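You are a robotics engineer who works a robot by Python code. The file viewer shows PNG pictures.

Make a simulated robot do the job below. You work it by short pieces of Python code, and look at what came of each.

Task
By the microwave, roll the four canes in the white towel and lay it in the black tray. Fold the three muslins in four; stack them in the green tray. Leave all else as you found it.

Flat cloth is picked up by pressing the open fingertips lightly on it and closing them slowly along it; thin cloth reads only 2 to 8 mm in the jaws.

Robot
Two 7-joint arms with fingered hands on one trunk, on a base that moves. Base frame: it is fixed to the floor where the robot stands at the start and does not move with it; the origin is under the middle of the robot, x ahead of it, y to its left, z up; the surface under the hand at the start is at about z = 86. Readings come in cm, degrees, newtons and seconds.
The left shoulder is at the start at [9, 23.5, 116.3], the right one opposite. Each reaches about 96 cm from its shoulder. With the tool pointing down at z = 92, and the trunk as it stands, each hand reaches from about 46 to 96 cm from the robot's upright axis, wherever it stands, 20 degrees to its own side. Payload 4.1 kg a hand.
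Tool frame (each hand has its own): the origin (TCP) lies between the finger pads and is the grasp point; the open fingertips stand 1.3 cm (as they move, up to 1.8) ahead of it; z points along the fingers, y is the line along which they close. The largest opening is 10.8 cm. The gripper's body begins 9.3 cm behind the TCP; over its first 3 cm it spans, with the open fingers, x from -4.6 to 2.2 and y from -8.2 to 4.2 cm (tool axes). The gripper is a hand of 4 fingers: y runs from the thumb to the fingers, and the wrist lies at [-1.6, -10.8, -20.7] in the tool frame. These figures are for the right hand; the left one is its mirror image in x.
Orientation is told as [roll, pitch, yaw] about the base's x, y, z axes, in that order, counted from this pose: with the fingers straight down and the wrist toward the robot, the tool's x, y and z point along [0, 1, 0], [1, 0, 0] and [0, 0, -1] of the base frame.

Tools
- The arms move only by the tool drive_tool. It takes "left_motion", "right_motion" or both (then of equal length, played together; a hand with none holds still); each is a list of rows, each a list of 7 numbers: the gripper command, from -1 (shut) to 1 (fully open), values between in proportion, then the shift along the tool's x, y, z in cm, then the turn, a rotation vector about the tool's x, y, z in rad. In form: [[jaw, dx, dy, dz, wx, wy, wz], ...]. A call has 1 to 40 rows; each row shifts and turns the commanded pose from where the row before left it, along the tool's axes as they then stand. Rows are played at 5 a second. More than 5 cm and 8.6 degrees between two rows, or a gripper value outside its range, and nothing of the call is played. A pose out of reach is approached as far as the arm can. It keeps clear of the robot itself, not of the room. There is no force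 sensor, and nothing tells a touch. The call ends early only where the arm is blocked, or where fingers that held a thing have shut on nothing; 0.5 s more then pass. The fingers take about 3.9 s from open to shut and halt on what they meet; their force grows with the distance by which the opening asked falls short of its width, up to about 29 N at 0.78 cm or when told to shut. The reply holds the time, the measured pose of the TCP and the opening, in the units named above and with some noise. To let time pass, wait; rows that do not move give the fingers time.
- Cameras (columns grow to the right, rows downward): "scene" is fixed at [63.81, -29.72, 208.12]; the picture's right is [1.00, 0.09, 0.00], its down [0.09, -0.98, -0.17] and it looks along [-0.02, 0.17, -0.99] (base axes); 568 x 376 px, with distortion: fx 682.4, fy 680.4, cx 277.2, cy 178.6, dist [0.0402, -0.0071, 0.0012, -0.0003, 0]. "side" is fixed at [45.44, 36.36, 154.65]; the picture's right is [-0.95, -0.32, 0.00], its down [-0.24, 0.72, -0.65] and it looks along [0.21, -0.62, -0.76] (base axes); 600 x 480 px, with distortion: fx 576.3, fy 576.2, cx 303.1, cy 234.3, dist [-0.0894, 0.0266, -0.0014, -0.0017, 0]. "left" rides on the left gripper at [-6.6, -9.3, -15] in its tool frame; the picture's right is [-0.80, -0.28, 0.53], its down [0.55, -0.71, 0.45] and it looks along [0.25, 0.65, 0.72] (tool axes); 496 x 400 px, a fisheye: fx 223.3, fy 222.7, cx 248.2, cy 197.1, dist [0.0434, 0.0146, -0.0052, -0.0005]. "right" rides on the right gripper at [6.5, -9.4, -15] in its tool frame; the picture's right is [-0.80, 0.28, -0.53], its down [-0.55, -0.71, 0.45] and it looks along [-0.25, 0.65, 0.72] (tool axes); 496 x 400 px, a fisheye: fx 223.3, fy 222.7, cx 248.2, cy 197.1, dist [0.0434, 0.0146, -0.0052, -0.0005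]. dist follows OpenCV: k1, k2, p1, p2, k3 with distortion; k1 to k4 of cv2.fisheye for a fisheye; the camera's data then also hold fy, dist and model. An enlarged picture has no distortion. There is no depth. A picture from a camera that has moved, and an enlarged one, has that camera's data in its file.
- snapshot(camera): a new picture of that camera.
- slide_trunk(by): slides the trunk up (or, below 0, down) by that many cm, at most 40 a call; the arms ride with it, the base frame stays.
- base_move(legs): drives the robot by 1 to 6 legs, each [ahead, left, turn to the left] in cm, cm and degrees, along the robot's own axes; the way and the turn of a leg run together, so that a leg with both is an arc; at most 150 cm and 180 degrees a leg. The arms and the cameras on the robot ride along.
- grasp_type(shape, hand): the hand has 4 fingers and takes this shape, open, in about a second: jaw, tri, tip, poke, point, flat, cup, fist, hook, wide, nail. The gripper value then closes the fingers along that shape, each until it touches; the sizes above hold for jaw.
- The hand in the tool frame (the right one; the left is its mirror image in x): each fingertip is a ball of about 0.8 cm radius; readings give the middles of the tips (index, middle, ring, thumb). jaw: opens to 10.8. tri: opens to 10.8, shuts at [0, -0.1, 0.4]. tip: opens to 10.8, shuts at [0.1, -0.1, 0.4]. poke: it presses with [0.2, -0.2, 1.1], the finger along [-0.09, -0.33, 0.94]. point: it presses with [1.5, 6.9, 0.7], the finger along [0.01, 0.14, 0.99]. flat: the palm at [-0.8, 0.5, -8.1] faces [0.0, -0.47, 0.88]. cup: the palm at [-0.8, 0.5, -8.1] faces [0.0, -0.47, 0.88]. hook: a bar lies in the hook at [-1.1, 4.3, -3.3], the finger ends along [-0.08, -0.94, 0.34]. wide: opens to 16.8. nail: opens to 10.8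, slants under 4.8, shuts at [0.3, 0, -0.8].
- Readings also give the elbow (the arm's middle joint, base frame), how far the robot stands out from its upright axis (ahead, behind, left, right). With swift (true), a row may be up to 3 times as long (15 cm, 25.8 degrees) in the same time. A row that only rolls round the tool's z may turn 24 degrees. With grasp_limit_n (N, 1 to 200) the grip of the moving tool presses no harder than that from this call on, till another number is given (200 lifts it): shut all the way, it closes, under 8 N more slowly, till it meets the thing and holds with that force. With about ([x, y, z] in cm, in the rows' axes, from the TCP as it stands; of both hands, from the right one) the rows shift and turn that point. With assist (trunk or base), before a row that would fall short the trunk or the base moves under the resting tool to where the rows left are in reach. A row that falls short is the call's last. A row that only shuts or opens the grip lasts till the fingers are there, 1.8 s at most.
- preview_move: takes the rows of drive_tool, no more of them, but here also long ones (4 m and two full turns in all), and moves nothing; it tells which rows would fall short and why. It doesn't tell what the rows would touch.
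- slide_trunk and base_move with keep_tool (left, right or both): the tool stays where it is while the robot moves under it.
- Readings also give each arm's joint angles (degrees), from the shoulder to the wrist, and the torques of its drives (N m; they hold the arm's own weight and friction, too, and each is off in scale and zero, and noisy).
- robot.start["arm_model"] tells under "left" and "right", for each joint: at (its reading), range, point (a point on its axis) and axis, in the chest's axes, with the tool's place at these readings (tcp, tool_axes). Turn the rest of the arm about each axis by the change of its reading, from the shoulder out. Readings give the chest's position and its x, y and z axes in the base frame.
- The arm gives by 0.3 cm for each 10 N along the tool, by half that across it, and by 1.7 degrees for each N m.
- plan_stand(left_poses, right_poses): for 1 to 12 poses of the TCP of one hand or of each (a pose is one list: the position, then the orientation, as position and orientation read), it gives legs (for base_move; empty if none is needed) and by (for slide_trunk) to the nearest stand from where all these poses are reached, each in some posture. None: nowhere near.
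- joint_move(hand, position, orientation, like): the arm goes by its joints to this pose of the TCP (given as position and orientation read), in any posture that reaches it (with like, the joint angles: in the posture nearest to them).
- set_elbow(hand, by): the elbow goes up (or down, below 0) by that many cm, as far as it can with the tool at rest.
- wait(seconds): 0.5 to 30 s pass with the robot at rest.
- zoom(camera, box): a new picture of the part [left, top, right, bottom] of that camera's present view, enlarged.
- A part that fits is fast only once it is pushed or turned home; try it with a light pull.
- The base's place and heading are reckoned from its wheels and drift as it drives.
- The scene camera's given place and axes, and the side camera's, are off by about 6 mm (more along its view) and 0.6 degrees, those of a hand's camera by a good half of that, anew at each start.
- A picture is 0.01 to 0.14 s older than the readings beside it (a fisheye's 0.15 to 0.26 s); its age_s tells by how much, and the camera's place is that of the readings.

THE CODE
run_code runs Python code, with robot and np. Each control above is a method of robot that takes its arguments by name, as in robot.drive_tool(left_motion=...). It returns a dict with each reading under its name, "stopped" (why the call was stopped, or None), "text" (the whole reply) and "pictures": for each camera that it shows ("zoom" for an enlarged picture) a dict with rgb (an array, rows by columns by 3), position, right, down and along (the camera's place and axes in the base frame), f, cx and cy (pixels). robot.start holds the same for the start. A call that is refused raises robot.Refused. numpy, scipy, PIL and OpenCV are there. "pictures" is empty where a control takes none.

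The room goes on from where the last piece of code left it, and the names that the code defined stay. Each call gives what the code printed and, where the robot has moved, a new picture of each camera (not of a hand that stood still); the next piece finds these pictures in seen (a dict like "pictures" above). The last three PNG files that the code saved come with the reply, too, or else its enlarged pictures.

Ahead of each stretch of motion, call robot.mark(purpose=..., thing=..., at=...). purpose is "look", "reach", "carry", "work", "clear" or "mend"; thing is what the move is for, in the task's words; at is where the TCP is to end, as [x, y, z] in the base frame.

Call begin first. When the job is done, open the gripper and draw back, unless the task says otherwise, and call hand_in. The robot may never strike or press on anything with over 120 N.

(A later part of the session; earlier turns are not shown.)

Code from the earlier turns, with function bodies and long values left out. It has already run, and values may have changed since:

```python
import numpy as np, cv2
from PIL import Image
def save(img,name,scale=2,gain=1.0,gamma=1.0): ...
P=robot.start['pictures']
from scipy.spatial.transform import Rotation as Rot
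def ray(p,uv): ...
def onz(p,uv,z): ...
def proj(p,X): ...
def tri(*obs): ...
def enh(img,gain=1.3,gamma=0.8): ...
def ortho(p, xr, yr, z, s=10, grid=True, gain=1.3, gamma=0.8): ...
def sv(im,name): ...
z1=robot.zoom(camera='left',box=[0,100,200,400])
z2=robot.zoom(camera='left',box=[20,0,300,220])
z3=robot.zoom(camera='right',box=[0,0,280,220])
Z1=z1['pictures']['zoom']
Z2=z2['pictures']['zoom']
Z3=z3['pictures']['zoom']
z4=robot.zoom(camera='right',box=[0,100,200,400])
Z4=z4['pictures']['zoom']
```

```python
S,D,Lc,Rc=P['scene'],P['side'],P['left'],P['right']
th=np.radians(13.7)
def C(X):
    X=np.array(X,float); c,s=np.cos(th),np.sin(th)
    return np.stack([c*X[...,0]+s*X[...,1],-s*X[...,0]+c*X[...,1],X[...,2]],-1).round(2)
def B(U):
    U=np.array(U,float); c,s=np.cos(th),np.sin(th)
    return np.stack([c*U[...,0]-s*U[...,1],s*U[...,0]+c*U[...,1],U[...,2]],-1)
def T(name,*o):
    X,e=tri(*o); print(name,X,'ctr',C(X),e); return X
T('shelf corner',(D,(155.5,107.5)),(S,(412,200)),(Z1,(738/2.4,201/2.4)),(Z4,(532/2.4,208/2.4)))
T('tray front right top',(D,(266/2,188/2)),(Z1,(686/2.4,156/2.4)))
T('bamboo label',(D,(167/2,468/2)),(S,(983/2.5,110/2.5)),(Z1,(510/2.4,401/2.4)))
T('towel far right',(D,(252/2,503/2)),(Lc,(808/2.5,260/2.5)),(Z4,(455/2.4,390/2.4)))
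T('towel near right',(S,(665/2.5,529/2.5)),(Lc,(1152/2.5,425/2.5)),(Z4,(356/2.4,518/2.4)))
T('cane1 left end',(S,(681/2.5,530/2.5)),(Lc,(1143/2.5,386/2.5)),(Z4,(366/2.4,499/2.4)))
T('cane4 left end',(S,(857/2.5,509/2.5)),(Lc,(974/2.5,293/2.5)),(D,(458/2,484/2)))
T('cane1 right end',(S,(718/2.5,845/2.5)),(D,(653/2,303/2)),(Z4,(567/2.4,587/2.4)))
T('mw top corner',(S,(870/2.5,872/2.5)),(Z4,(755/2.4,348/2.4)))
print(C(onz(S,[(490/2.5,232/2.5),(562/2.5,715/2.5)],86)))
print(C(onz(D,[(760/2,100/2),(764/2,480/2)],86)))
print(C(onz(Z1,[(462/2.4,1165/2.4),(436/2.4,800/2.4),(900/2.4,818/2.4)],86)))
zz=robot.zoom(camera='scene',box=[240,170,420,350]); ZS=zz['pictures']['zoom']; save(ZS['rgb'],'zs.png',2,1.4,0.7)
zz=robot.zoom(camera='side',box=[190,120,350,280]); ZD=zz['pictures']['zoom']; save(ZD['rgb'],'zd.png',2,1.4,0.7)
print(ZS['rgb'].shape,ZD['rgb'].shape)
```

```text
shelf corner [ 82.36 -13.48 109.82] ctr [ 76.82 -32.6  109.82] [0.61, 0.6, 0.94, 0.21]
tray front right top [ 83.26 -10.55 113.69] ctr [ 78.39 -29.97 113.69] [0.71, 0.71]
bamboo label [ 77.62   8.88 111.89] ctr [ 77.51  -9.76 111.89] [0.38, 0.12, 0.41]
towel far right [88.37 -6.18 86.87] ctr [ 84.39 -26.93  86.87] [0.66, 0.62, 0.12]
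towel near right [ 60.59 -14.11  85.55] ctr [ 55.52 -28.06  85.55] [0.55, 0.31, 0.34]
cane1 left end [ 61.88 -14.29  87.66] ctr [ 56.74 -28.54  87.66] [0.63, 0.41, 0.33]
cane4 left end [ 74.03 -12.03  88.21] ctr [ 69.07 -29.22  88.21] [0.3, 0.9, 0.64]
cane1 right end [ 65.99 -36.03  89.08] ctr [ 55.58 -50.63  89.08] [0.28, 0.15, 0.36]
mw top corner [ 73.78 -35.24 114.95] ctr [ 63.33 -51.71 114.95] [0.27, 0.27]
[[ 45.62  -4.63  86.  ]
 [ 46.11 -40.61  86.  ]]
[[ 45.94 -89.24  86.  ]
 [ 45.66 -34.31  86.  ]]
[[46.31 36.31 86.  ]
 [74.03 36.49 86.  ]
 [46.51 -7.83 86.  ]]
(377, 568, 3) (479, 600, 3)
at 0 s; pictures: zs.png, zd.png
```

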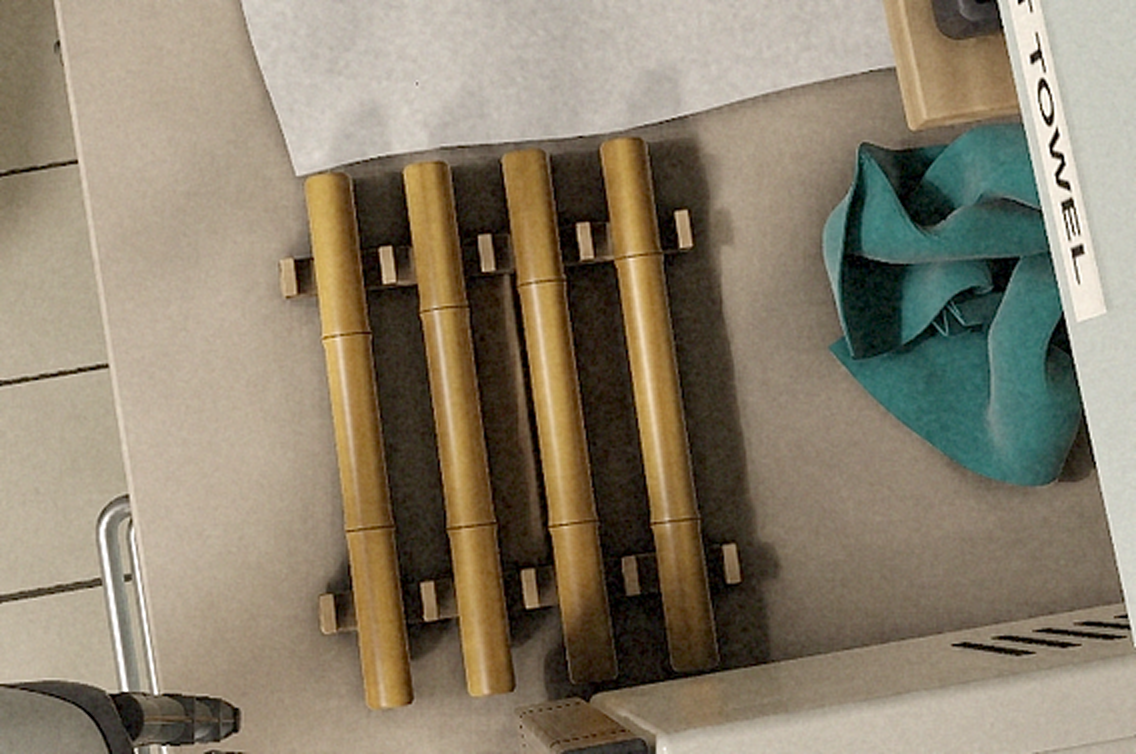

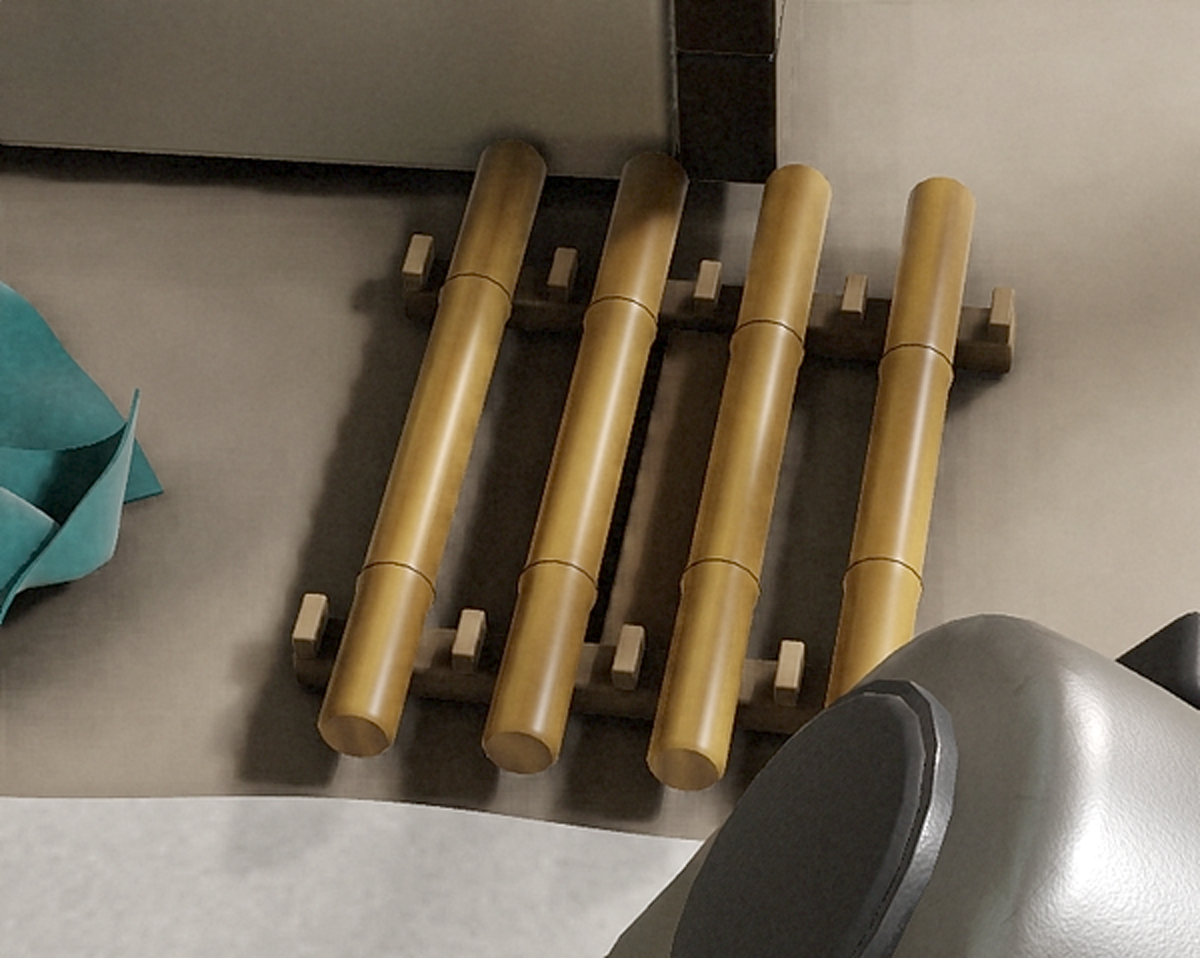

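```python
import time
# tray
print('tray rim side',C(onz(D,[(266/2,188/2),(0,178/2),(0,795/2)],113.7)))
print('tray rim Z1',C(onz(Z1,[(686/2.4,156/2.4),(575/2.4,250/2.4),(355/2.4,497/2.4),(328/2.4,568/2.4)],113.7)))
print('tray bottom side',C(onz(D,[(280/2,245/2),(18/2,872/2)],109.9)))
print('floor box',C(onz(S,[(128,23),(0,41)],0)),C(onz(S,[(128,23),(0,41)],20)))
print(T('box corner',(S,(127,21)),(Z1,(735/2.4,1040/2.4))))
# canes
cs=[((327,180),(388,700)),((426,167),(491,688)),((525,156),(594,676)),((624,144),(694,664))]
cd=[(None,(945,200)),((686,768),(800,185)),((521,752),(655,173)),((357,735),(515,160))]
for i in range(4):
    for j in range(2):
        if cd[i][j] is not None: T(f'cane{i} {j}',(ZS,np.array(cs[i][j])/2),(ZD,np.array(cd[i][j])/2))
# rack pegs
ps=[(387,264),(487,252),(585,240),(683,229),(327,611),(429,599),(530,587),(630,575),(731,563)]
pd=[(790,657),(629,641),(470,625),(311,610),(1003,299),(855,285),(709,272),(564,260),(418,247)]
for a,b in zip(ps,pd): T('peg',(ZS,np.array(a)/2),(ZD,np.array(b)/2))
```

```text
tray rim side [[ 78.28 -30.97 113.7 ]
 [ 95.4  -30.88 113.7 ]
 [ 77.69   8.09 113.7 ]]
tray rim Z1 [[ 75.65 -26.78 113.7 ]
 [ 87.15 -23.89 113.7 ]
 [ 91.58   8.64 113.7 ]
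 [ 74.66   8.17 113.7 ]]
tray bottom side [[ 78.04 -30.33 109.9 ]
 [ 77.88   9.69 109.9 ]]
floor box [[ 20.5   49.43   0.  ]
 [-20.3   49.22   0.  ]] [[ 23.81  40.45  20.  ]
 [-13.07  40.26  20.  ]]
box corner [ 8.41 54.56  1.34] ctr [21.09 51.02  1.34] [1.51, 1.51]
[ 8.41 54.56  1.34]
cane0 1 [ 65.89 -36.24  88.7 ] ctr [ 55.43 -50.81  88.7 ] [0.18, 0.18]
cane1 0 [ 65.69 -14.2   88.33] ctr [ 60.46 -29.35  88.33] [0.06, 0.06]
cane1 1 [ 70.03 -35.38  88.81] ctr [ 59.66 -50.96  88.81] [0.18, 0.18]
cane2 0 [ 69.81 -13.36  88.32] ctr [ 64.66 -29.51  88.32] [0.07, 0.07]
cane2 1 [ 74.19 -34.53  88.81] ctr [ 63.9  -51.12  88.81] [0.18, 0.18]
cane3 0 [ 73.92 -12.5   88.38] ctr [ 68.86 -29.65  88.38] [0.09, 0.09]
cane3 1 [ 78.22 -33.69  88.87] ctr [ 68.02 -51.26  88.87] [0.17, 0.17]
peg [ 64.41 -18.45  88.43] ctr [ 58.21 -33.18  88.43] [0.06, 0.06]
peg [ 68.52 -17.58  88.48] ctr [ 62.41 -33.31  88.48] [0.09, 0.09]
peg [ 72.57 -16.72  88.55] ctr [ 66.55 -33.43  88.55] [0.09, 0.09]
peg [ 76.66 -15.88  88.54] ctr [ 70.72 -33.58  88.54] [0.07, 0.07]
peg [ 63.12 -32.91  88.57] ctr [ 53.53 -46.92  88.57] [0.15, 0.15]
peg [ 67.23 -32.06  88.63] ctr [ 57.72 -47.07  88.63] [0.16, 0.16]
peg [ 71.32 -31.21  88.66] ctr [ 61.9  -47.21  88.66] [0.17, 0.17]
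peg [ 75.38 -30.36  88.65] ctr [ 66.04 -47.35  88.65] [0.16, 0.16]
peg [ 79.5  -29.5   88.68] ctr [ 70.25 -47.49  88.68] [0.15, 0.15]
at 0 s; pictures: none, as the robot has not moved
```

```python
from scipy.spatial.transform import Slerp
from scipy.optimize import least_squares
R0=np.array([[0,1,0],[1,0,0],[0,0,-1]],float).T
def Rof(rpy): return Rot.from_euler('xyz',rpy,degrees=True).as_matrix()@R0
def rpyof(R): return Rot.from_matrix(R@R0.T).as_euler('xyz',degrees=True)
def Rz(a): return Rot.from_euler('z',a,degrees=True).as_matrix()
TH=13.7
def RC(yaw=0,tilt=0,lean=0):
    # counter frame yaw; tilt>0: fingers point forward (tool +y side); lean>0: fingers point to tool +x side
    return Rz(TH+yaw)@R0@Rot.from_euler('x',-tilt,degrees=True).as_matrix()@Rot.from_euler('y',lean,degrees=True).as_matrix()
ST=dict(robot.start)
def upd(r):
    for k,v in r.items():
        if k not in('pictures',): ST[k]=v
    return r
def pose(h): return np.array(ST[h+'_position'],float),Rof(ST[h+'_orientation'])
CMD={h:pose(h) for h in('left','right')}; JAW={'left':1.0,'right':1.0}
AM=robot.start['arm_model']
def fk(h,q,chest=None):
    m=AM[h]; R=np.eye(3); t=np.zeros(3); pts=[]
    for i in range(7):
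        a=np.array(m['axis'][i]); a/=np.linalg.norm(a); p=np.array(m['point'][i])
        pts.append(R@p+t)
        Ri=Rot.from_rotvec(a*np.radians(q[i]-m['at'][i])).as_matrix()
        t=R@(p-Ri@p)+t; R=R@Ri
    tcp=R@np.array(m['tcp'])+t; Rt=R@np.array(m['tool_axes']).T
    cp=np.array(ST['chest position'] if chest is None else chest); ca=np.array(ST['chest axes']).T
    return ca@tcp+cp, ca@Rt, np.array(pts)@ca.T+cp
def ik(h,p,R,q0=None,chest=None,w=0.01):
    q0=np.array(ST[h+'_joint angles'] if q0 is None else q0,float); rg=np.array(AM[h]['range'])
    def f(q):
        a,b,_=fk(h,q,chest); return np.r_[a-p,Rot.from_matrix(b@R.T).as_rotvec()*30,w*(q-q0)*0.1]
    s=least_squares(f,np.clip(q0,rg[:,0]+3.1,rg[:,1]-3.1),bounds=(rg[:,0]+3,rg[:,1]-3))
    return s.x,np.linalg.norm(s.fun[:6])
for h in('left','right'):
    print(fk(h,ST[h+'_joint angles'])[0],ST[h+'_position'])
print(RC(0,30,0).round(2),RC(0,0,20).round(2))
def rows_from(p0,R_0,poses):
    rows=[];p,R=p0,R_0
    for (j,p1,R1) in poses:
        rows.append([float(j)]+list(map(float,R.T@(p1-p)))+list(map(float,Rot.from_matrix(R.T@R1).as_rotvec())))
        p,R=p1,R1
    return rows
t0=time.time()
r=robot.preview_move(right_motion=rows_from(*CMD['right'],[(0,B([56,-37,96]),RC(0)),(0,B([56,-37,88.8]),RC(0)),(0,B([56,-37,96]),RC(0)),(0,B([66,-18,88]),RC(90))]))
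print(time.time()-t0,r)
```

```text
[ 60.36632647  13.53094479 102.21236597] [60.73, 13.41, 102.0]
[ 52.90991812 -36.78885484 100.4851382 ] [53.26, -36.86, 100.25]
[[-0.24  0.84  0.49]
 [ 0.97  0.21  0.12]
 [ 0.    0.5  -0.87]] [[-0.22  0.97 -0.08]
 [ 0.91  0.24  0.33]
 [ 0.34  0.   -0.94]]
0.07968521118164062 {'stopped': None, 'text': 'every row is in reach\nright fingertips at the last pose, as now bent (base frame): [[66.0, 3.9, 87.7], [67.8, 4.5, 87.7], [69.6, 4.9, 88.1], [70.4, -7.6, 87.9]]', 'every row is in reach': '', 'right fingertips at the last pose, as now bent (base frame)': [[66.0, 3.9, 87.7], [67.8, 4.5, 87.7], [69.6, 4.9, 88.1], [70.4, -7.6, 87.9]], 'pictures': {}}
at 0 s; pictures: scene, side
```

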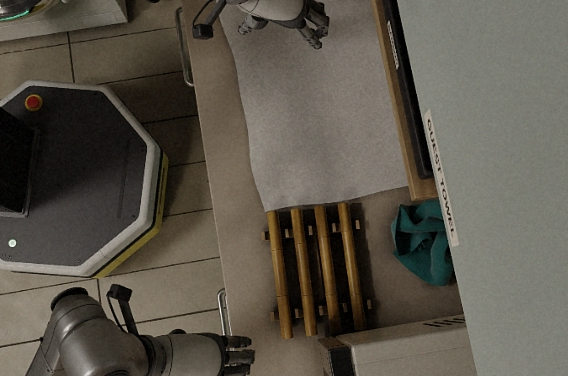

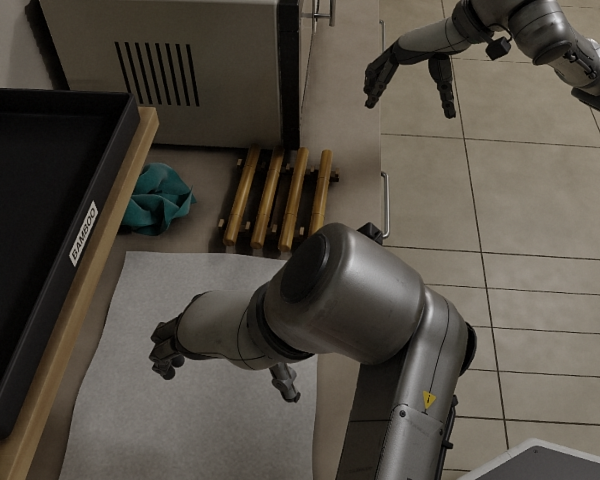

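```python
def tips(h):
    p,R=pose(h); return p+np.array(ST[h+'_fingertips'])@R.T
def zoomat(cam,X,half,base=None):
    p=base if base is not None else P[cam]
    uv=proj(p,X)[0]; H,W=p['rgb'].shape[:2]
    b=[max(0,uv[0]-half),max(0,uv[1]-half),min(W,uv[0]+half),min(H,uv[1]+half)]
    return robot.zoom(camera=cam,box=[int(x) for x in b])['pictures']['zoom']
def draw(p,pts,scale=2,rad=0.8,gain=1.5,gamma=0.7):
    im=cv2.resize(enh(p['rgb'],gain,gamma),None,fx=scale,fy=scale,interpolation=cv2.INTER_CUBIC)
    for X in pts:
        uv=(proj(p,X)[0]+0.5)*scale-0.5; r=p['f']*rad/((X-p['position'])@p['along'])*scale
        cv2.circle(im,(int(round(uv[0])),int(round(uv[1]))),max(1,int(round(r))),(255,0,0),1)
    return im
cal={}
cal['sl']=zoomat('scene',pose('left')[0],50); cal['sr']=zoomat('scene',pose('right')[0]+[4,0,0],40)
cal['dl']=zoomat('side',pose('left')[0],85); cal['dr']=zoomat('side',pose('right')[0],60)
sv(np.vstack([draw(cal['sl'],tips('left')),draw(cal['sr'],tips('right'))]),'a.png')
sv(draw(cal['dl'],tips('left')),'b.png');sv(draw(cal['dr'],tips('right')),'c.png')
```

```text
at 0 s; pictures: a.png, b.png, c.png
```

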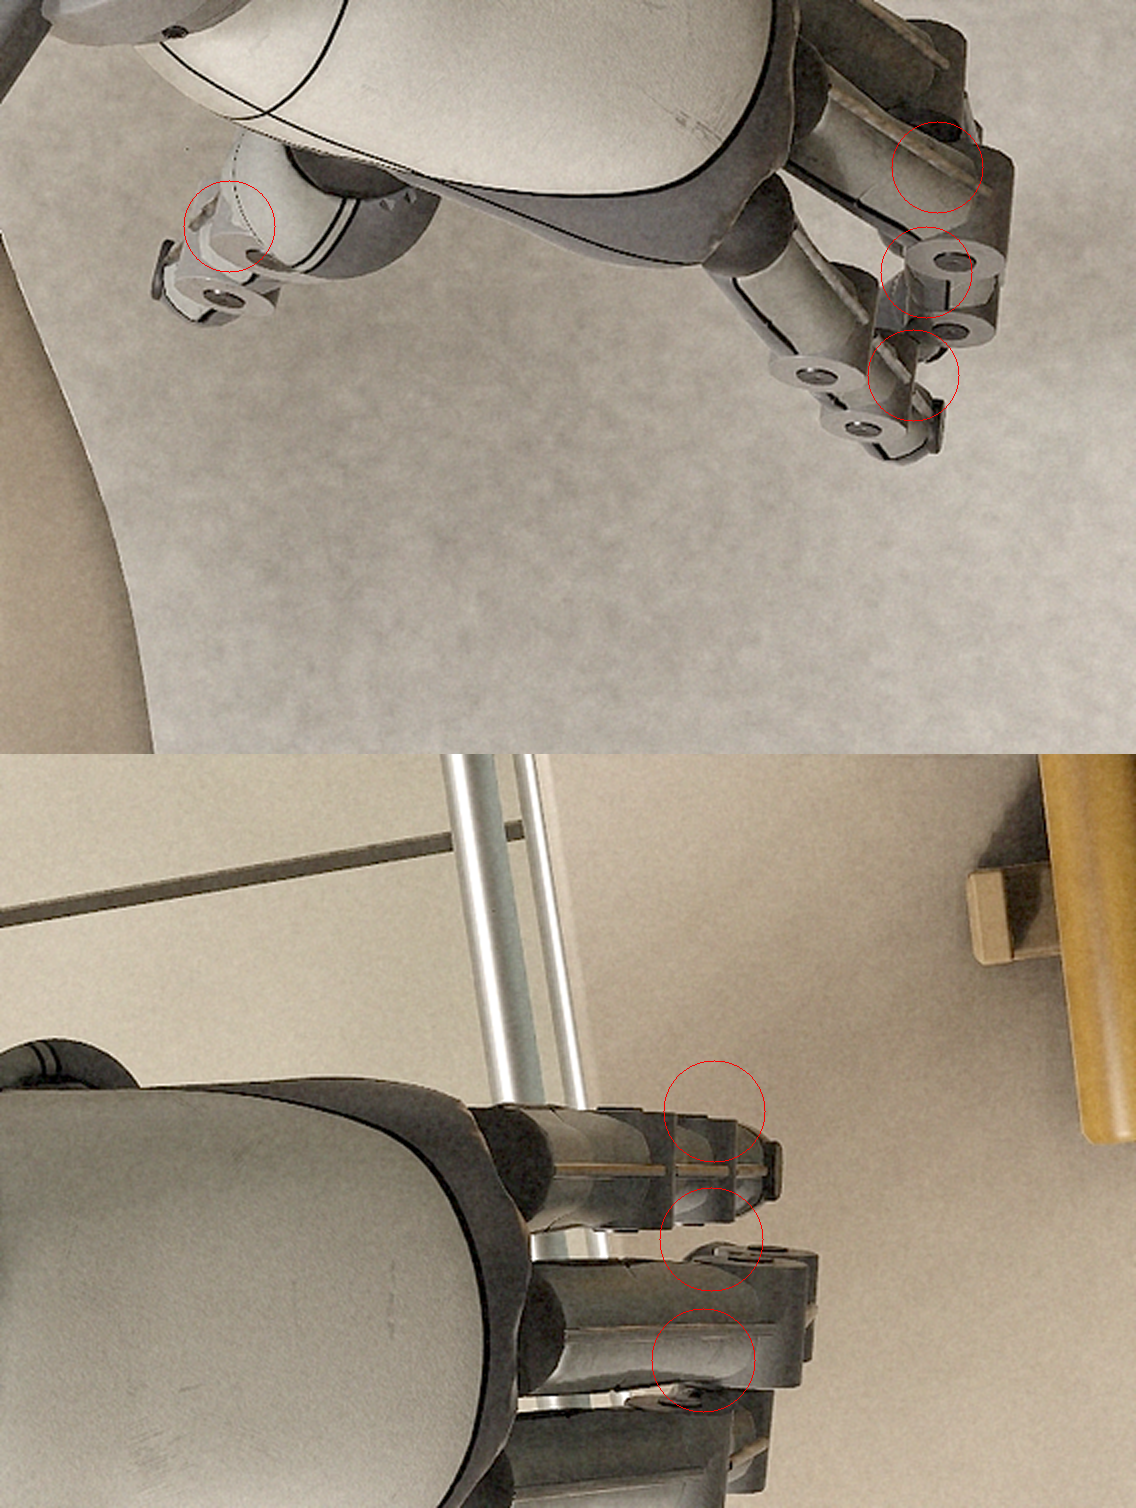

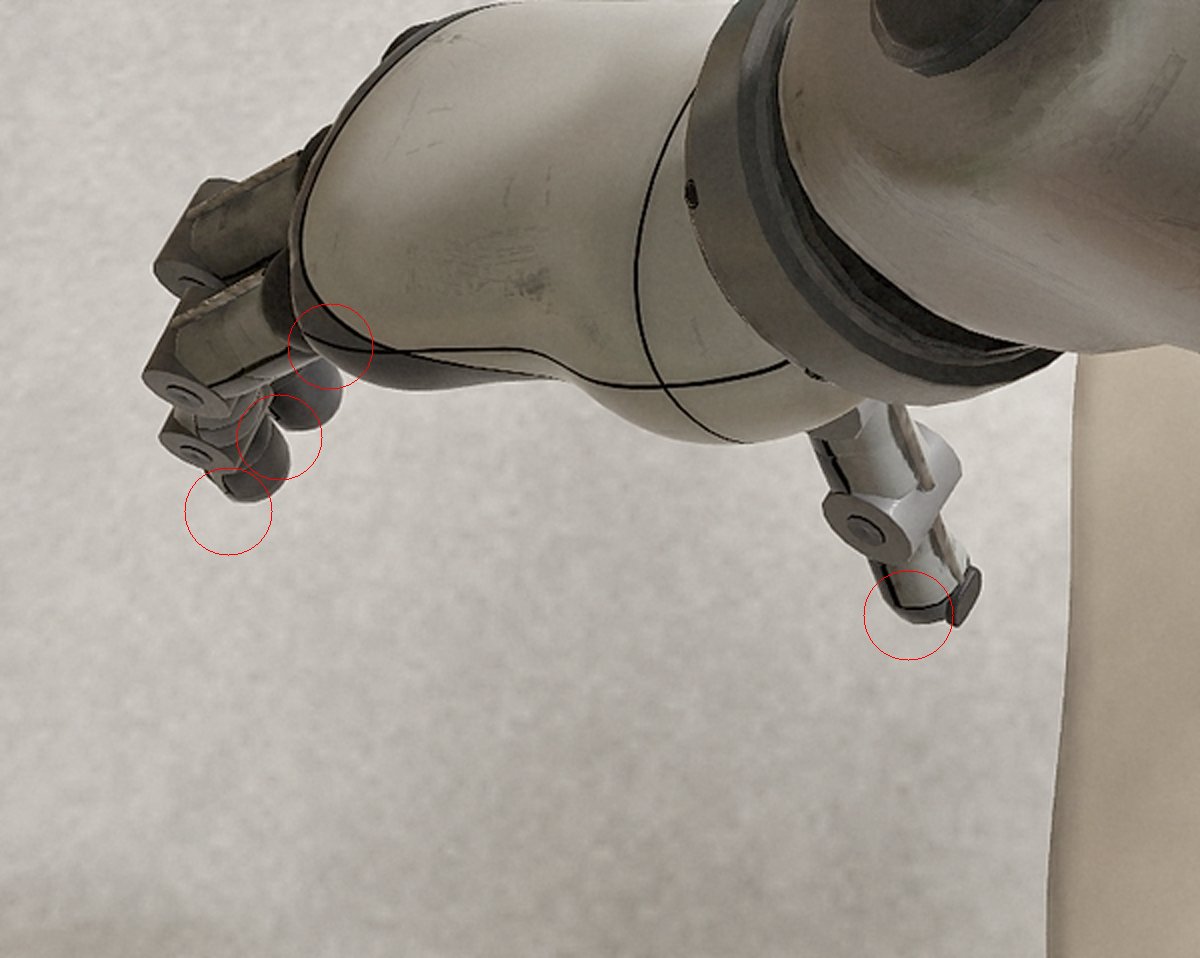

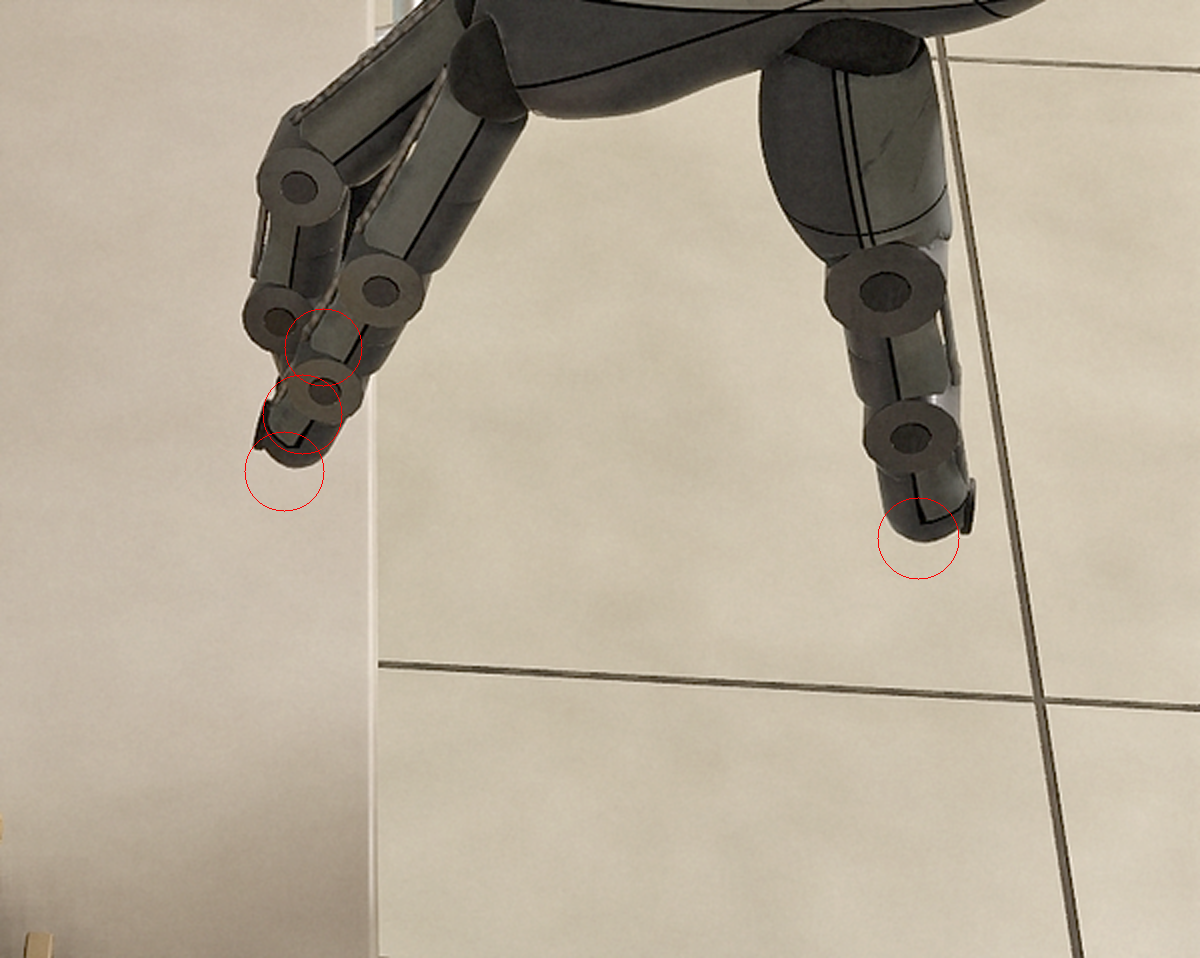

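```python
cal['lk']=zoomat('left',B([62,-36,88]),62); cal['rk']=zoomat('right',B([62,-39,88]),75)
cal['lf']=zoomat('left',pose('left')[0],80); cal['rf']=zoomat('right',pose('right')[0],80)
save(cal['lk']['rgb'],'a.png',2,1.5,0.7);save(cal['rk']['rgb'],'b.png',2,1.5,0.7)
sv(np.hstack([draw(cal['lf'],tips('left')),draw(cal['rf'],tips('right'))]),'c.png')
```

```text
at 0 s; pictures: a.png, b.png, c.png
```

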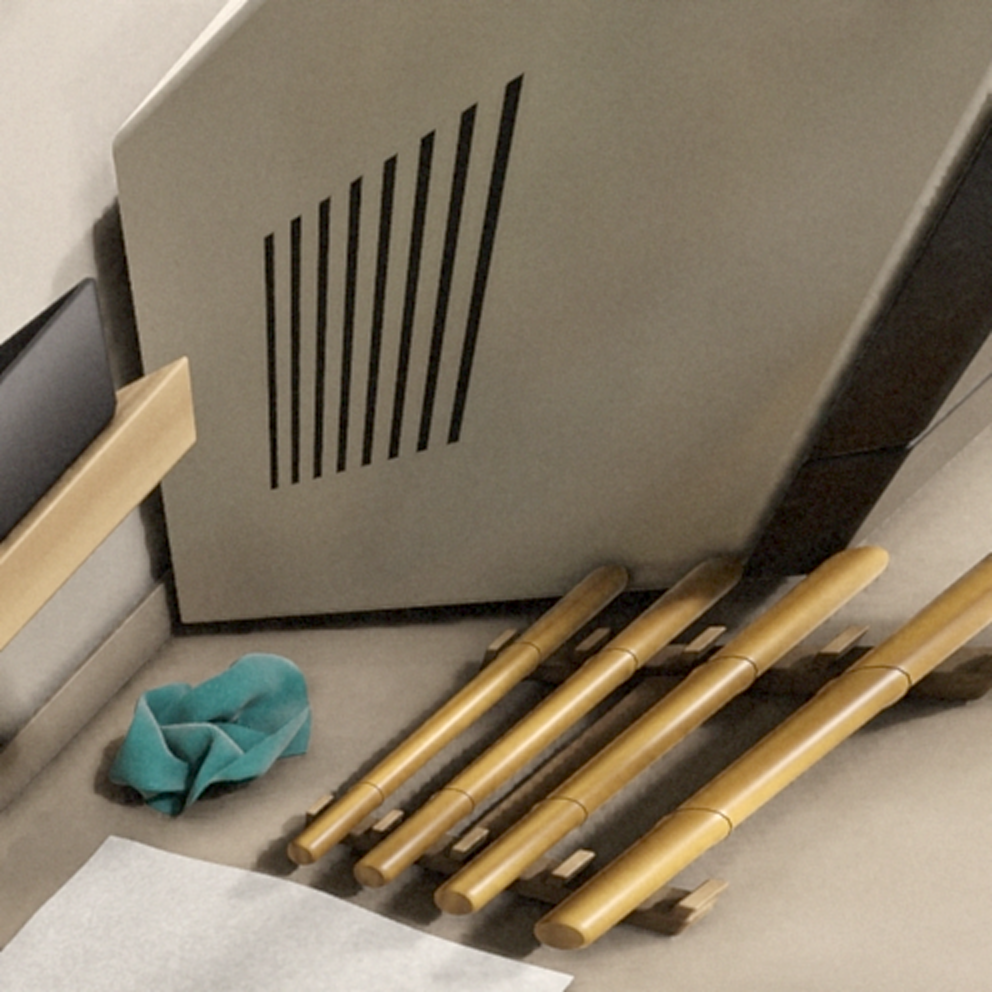

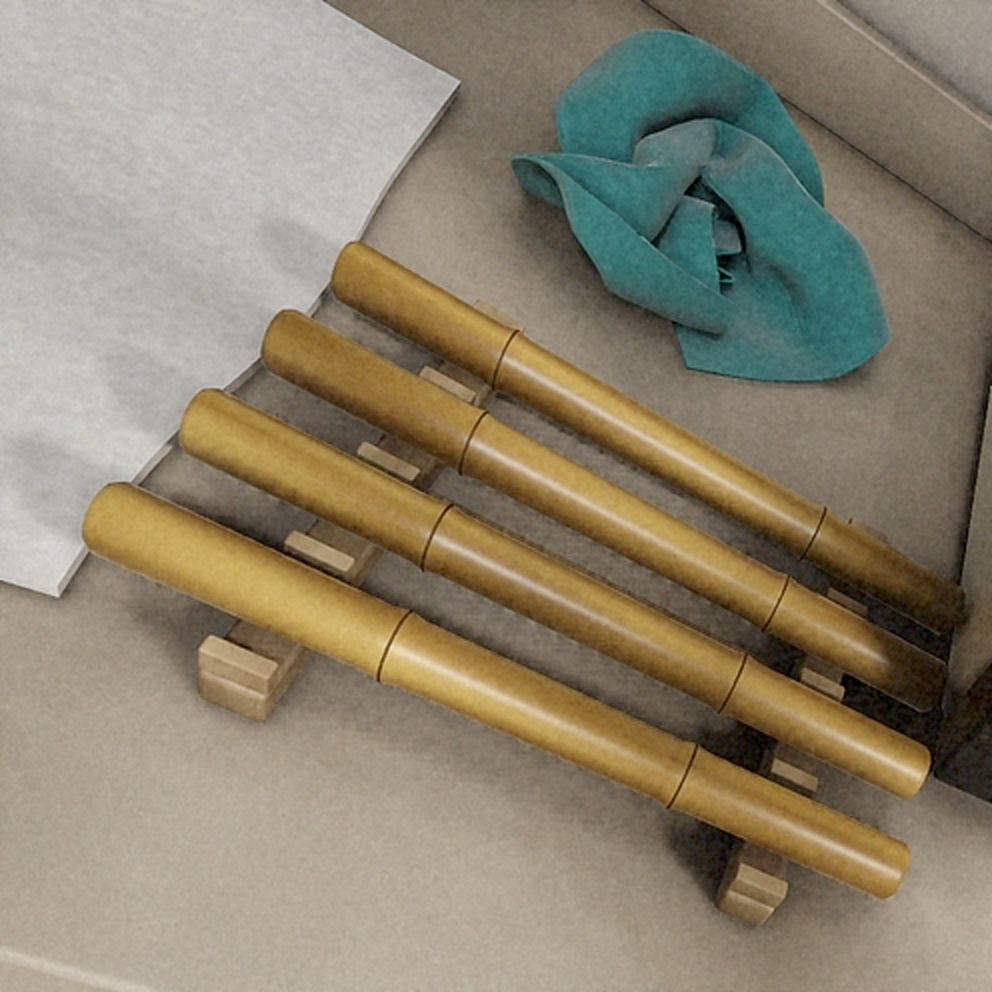

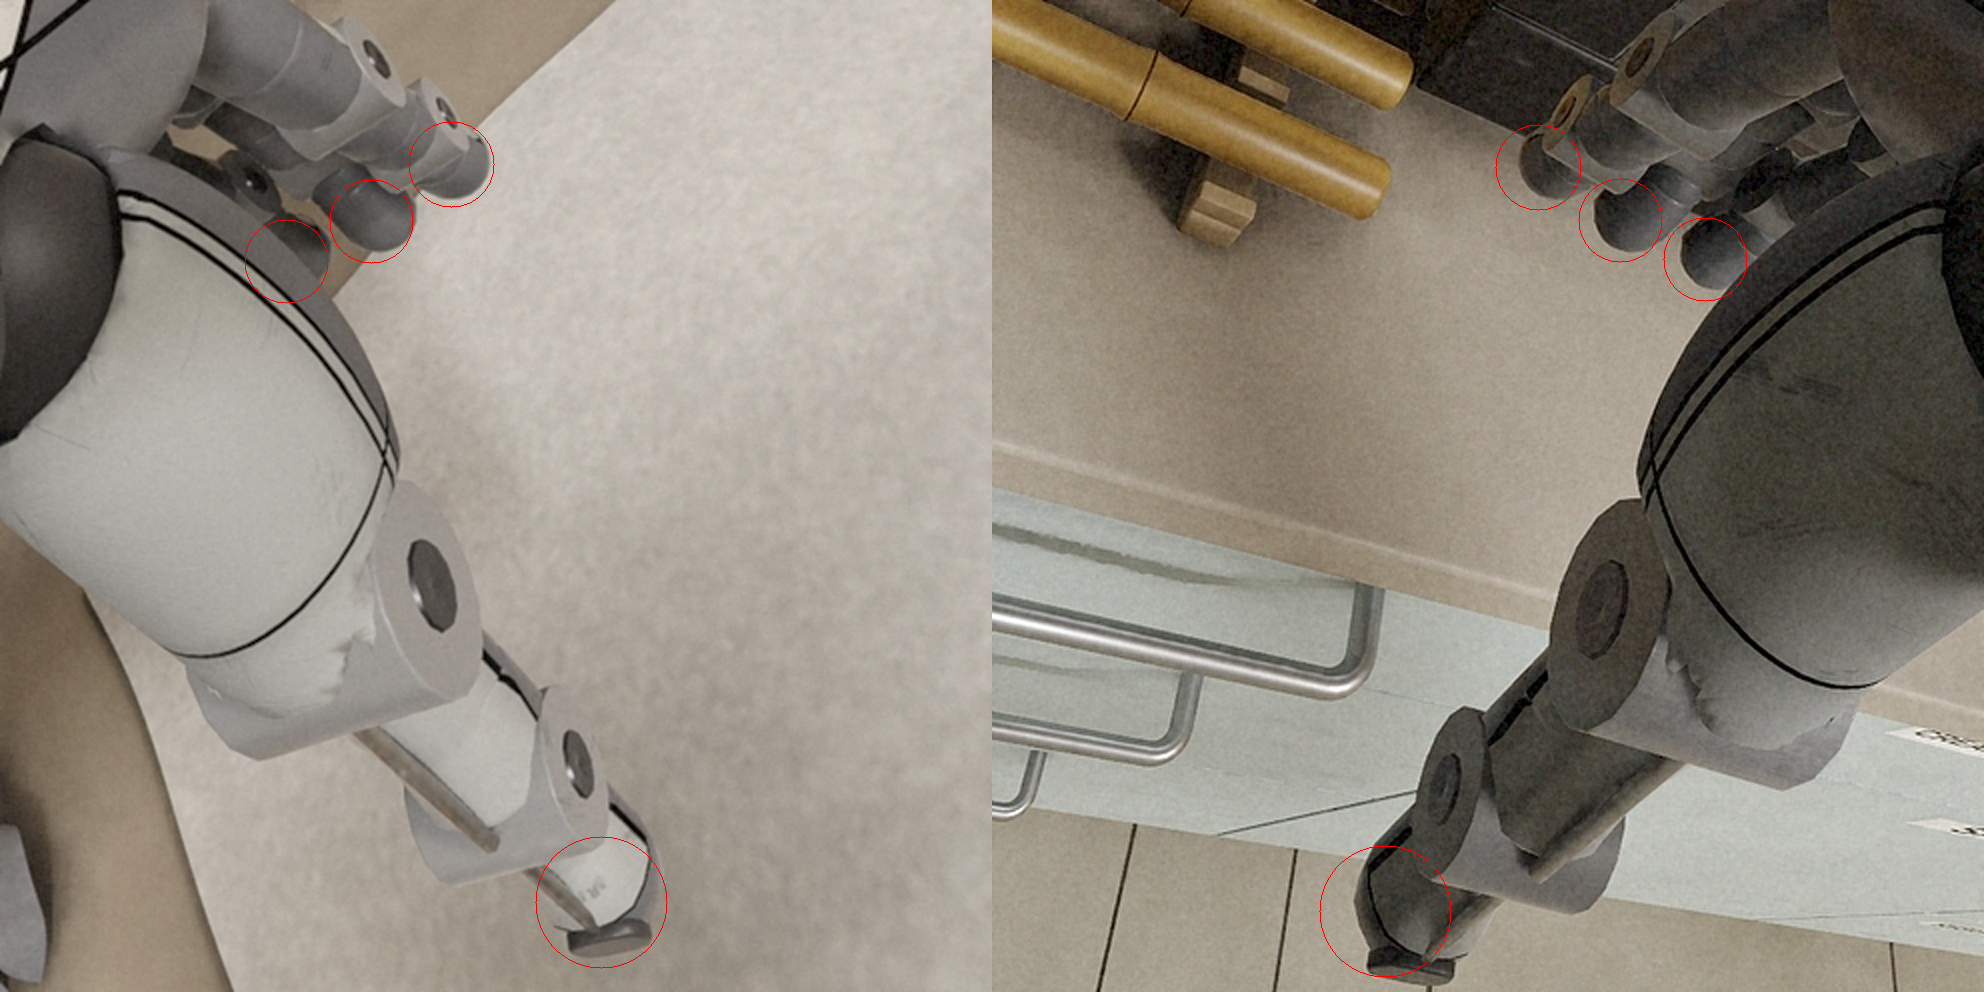

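```python
CORR={k:np.zeros(6) for k in('scene','side','left','right')}
def fix(p,cam,c=None):
    c=CORR[cam] if c is None else c
    q=dict(p); R=np.array([p['right'],p['down'],p['along']]).T
    q['position']=np.array(p['position'])+R@c[:3]
    R2=R@Rot.from_rotvec(np.radians(c[3:])).as_matrix()
    q['right'],q['down'],q['along']=R2.T
    return q
def px(uv,s=2): return (np.array(uv,float)+0.5)/s-0.5
tl,tr=tips('left'),tips('right')
KN=[('scene',cal['sl'],px((200,283)),tl[3],.12),('scene',cal['sl'],px((895,420)),tl[0],.12),('scene',cal['sr'],px((722,414)),tr[0],.12),
('side',cal['dl'],px((918,582)),tl[3],.12),('side',cal['dl'],px((304,393)),tl[1],.12),('side',cal['dl'],px((252,464)),tl[2],.12),
('side',cal['dr'],px((298,432)),tr[0],.12),('side',cal['dr'],px((926,502)),tr[3],.12)]
for u,X in zip([(452,160),(377,213),(292,254),(607,888)],tl): KN.append(('left',cal['lf'],px(u),X,.12))
for u,X in zip([(564,162),(639,215),(725,253),(423,905)],tr): KN.append(('right',cal['rf'],px(u),X,.12))
FE={}
def add(n,cam,p,uv):
    if uv is not None: FE.setdefault(n,[]).append((cam,p,uv))
N=None
for i,u in enumerate([(703,893),(574,861),(471,839),(387,819),(319,803),N,(843,639),(703,637),(592,638),(502,638)]): add(f'peg{i}','left',cal['lk'],None if u is None else px(u))
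for i,u in enumerate([(240,657),(320,550),(389,459),(447,383),N,(762,882),(795,771),(823,681),(847,601),N]): add(f'peg{i}','right',cal['rk'],None if u is None else px(u))
for i,u in enumerate([(288,276),(387,264),(487,252),(585,240),(683,229),(327,611),(429,599),(530,587),(630,575),(731,563)]): add(f'peg{i}','scene',ZS,px(u))
for i,u in enumerate([N,(790,657),(629,641),(470,625),(311,610),(1003,299),(855,285),(709,272),(564,260),(418,247)]): add(f'peg{i}','side',ZD,None if u is None else px(u))
add('tfr','left',cal['lk'],px((111,836)));add('tfr','right',cal['rk'],px((459,81)));add('tfr','side',D,px((252,503)))
add('tnr','left',cal['lk'],px((574,976)));add('tnr','right',cal['rk'],px((58,591)));add('tnr','scene',ZS,px((298,177)))
add('shelf','left',cal['lk'],px((186,357)));add('shelf','side',D,px((311,215)));add('shelf','right',Z3,(409,159))
add('mwv','left',cal['lk'],px((453,442)));add('mwv','side',D,px((396,212)))
add('mwv2','left',cal['lk'],px((268,235)));add('mwv2','side',D,px((233,84)))
add('tealc','right',cal['rk'],px((686,368)));add('tealc','scene',ZS,px((830,348)));add('tealc','side',ZD,px((163,492)))
cams=['scene','side','left','right']
def bundle(verbose=True):
    names=list(FE); X0=np.array([tri(*[(fix(p,c),uv) for c,p,uv in FE[n]])[0] for n in names])
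    def perp(p,uv,X):
        d=ray(p,uv)[0]; w=X-p['position']; return w-d*(w@d)
    def f(x):
        cc={c:x[6*i:6*i+6] for i,c in enumerate(cams)}; X=x[24:].reshape(-1,3); r=[]
        for c in cams:
            s=(0.6,0.5) if c in('scene','side') else (0.25,0.3)
            r+=list(cc[c][:3]/s[0])+list(cc[c][3:]/s[1])
        for c,p,uv,Xk,s in KN: r+=list(perp(fix(p,c,cc[c]),uv,Xk)/s)
        for n,Xn in zip(names,X):
            for c,p,uv in FE[n]: r+=list(perp(fix(p,c,cc[c]),uv,Xn)/0.1)
        zs=np.array([Xn[2] for n,Xn in zip(names,X) if n.startswith('peg')]); r+=list((zs-zs.mean())/0.05)
        return np.array(r)
    s=least_squares(f,np.r_[np.concatenate([CORR[c] for c in cams]),X0.ravel()],loss='soft_l1')
    for i,c in enumerate(cams): CORR[c]=s.x[6*i:6*i+6]; print(c,CORR[c].round(2))
    print('rms',np.sqrt(np.mean(s.fun**2)))
    if verbose:
        for n,Xn in zip(names,s.x[24:].reshape(-1,3)): print(n,C(Xn),tri(*[(fix(p,c),uv) for c,p,uv in FE[n]])[1])
        print([round(float(np.linalg.norm(perp(fix(p,c),uv,Xk))),2) for c,p,uv,Xk,s_ in KN])
bundle()
```

```text
scene [ 0.23 -0.32 -0.09  0.26 -0.06  0.57]
side [-0.15  0.02 -0.6  -0.56 -0.12 -0.09]
left [-0.08  0.08 -0.73  0.02  0.17 -0.1 ]
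right [-0.27 -0.03 -0.08 -0.26  0.    0.36]
rms 0.4210346231583942
peg0 [ 54.22 -32.14  88.05] [0.01, 0.04, 0.04]
peg1 [ 58.41 -32.31  88.06] [0.02, 0.02, 0.03, 0.0]
peg2 [ 62.62 -32.46  88.05] [0.06, 0.03, 0.03, 0.03]
peg3 [ 66.8  -32.61  88.05] [0.04, 0.02, 0.01, 0.04]
peg4 [ 71.   -32.78  88.06] [0.03, 0.02, 0.01]
peg6 [ 57.9  -46.24  88.07] [0.07, 0.04, 0.01, 0.04]
peg7 [ 62.09 -46.43  88.07] [0.05, 0.02, 0.0, 0.04]
peg8 [ 66.26 -46.58  88.06] [0.04, 0.03, 0.02, 0.03]
peg9 [ 70.47 -46.76  88.06] [0.0, 0.0, 0.01]
peg5 [ 53.64 -46.1   88.06] [0.05, 0.05, 0.03]
tfr [ 84.9  -26.94  86.41] [0.15, 0.06, 0.11]
tnr [ 55.23 -27.83  86.38] [0.03, 0.04, 0.04]
shelf [ 77.15 -32.41 109.89] [0.06, 0.05, 0.02]
mwv [ 77.44 -50.86  96.19] [0.04, 0.04]
mwv2 [ 88.63 -50.72 107.75] [0.01, 0.01]
tealc [ 76.51 -38.57  85.95] [0.04, 0.05, 0.06]
[0.17, 0.03, 0.04, 0.22, 0.04, 0.04, 0.05, 0.12, 0.04, 0.09, 0.05, 0.28, 0.07, 0.05, 0.03, 0.04]
at 0 s; pictures: none, as the robot has not moved
```

```python
def orthoC(p,ur,vr,z,s=10,grid=True,gain=1.3,gamma=0.8):
    us=np.arange(ur[1],ur[0],-1/s); vs=np.arange(vr[1],vr[0],-1/s)
    UU,VV=np.meshgrid(us,vs,indexing='ij')
    uv=proj(p,B(np.c_[UU.ravel(),VV.ravel(),np.full(UU.size,z)])).astype(np.float32)
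    im=np.ascontiguousarray(cv2.remap(enh(p['rgb'],gain,gamma),uv[:,0].reshape(UU.shape),uv[:,1].reshape(UU.shape),cv2.INTER_CUBIC))
    if grid:
        ov=im.copy()
        U=range(int(np.ceil(ur[0]/5))*5,int(ur[1])+1,5); V=range(int(np.ceil(vr[0]/5))*5,int(vr[1])+1,5)
        for x in U:
            r=int(round((ur[1]-x)*s)); cv2.line(ov,(0,r),(im.shape[1],r),(255,255,0) if x%10==0 else (0,255,255),1)
        for y in V:
            c=int(round((vr[1]-y)*s)); cv2.line(ov,(c,0),(c,im.shape[0]),(255,255,0) if y%10==0 else (0,255,255),1)
        im=cv2.addWeighted(ov,0.3,im,0.7,0)
        for x in U: cv2.putText(im,str(x),(2,int(round((ur[1]-x)*s))-2),0,0.45,(255,0,0),1)
        for y in V: cv2.putText(im,str(y),(int(round((vr[1]-y)*s))+2,12),0,0.45,(255,0,0),1)
    return im
fZS,fZD,flk,frk=fix(ZS,'scene'),fix(ZD,'side'),fix(cal['lk'],'left'),fix(cal['rk'],'right')
le_l=[(560,935),(453,903),(369,876),(299,853)]; le_d=[None,(686,768),(521,752),(357,735)]; le_s=[(327,175),(426,163),(525,152),(624,140)]
for i in range(4):
    o=[(flk,px(le_l[i])),(fZS,px(le_s[i]))]+([(fZD,px(le_d[i]))] if le_d[i] else [])
    T(f'cane{i} left',*o)
print(C(onz(fZS,[px(c[1]) for c in [((327,180),(389,706)),((426,167),(491,692)),((525,156),(594,680)),((624,144),(694,668))]],88.2)))
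print('dia',np.linalg.norm(np.diff(onz(fZS,[px((338,430)),px((383,426))],88.2),axis=0)))
sv(orthoC(fZS,(50,80),(-54,-24),88.2,30),'a.png')
sv(orthoC(fix(Lc,'left'),(42,100),(-54,42),86.3,13),'b.png')
sv(orthoC(fix(S,'scene'),(42,100),(-54,42),86.3,13),'c.png')
```

```text
cane0 left [ 61.55 -14.    88.3 ] ctr [ 56.48 -28.18  88.3 ] [0.01, 0.01]
cane1 left [ 65.67 -13.15  88.21] ctr [ 60.69 -28.33  88.21] [0.02, 0.03, 0.04]
cane2 left [ 69.8  -12.34  88.17] ctr [ 64.89 -28.52  88.17] [0.04, 0.04, 0.07]
cane3 left [ 73.95 -11.49  88.24] ctr [ 69.12 -28.68  88.24] [0.08, 0.04, 0.12]
[[ 55.57 -50.22  88.2 ]
 [ 59.79 -50.33  88.2 ]
 [ 64.04 -50.52  88.2 ]
 [ 68.18 -50.7   88.2 ]]
dia 1.883256223251268
at 0 s; pictures: a.png, b.png, c.png
```

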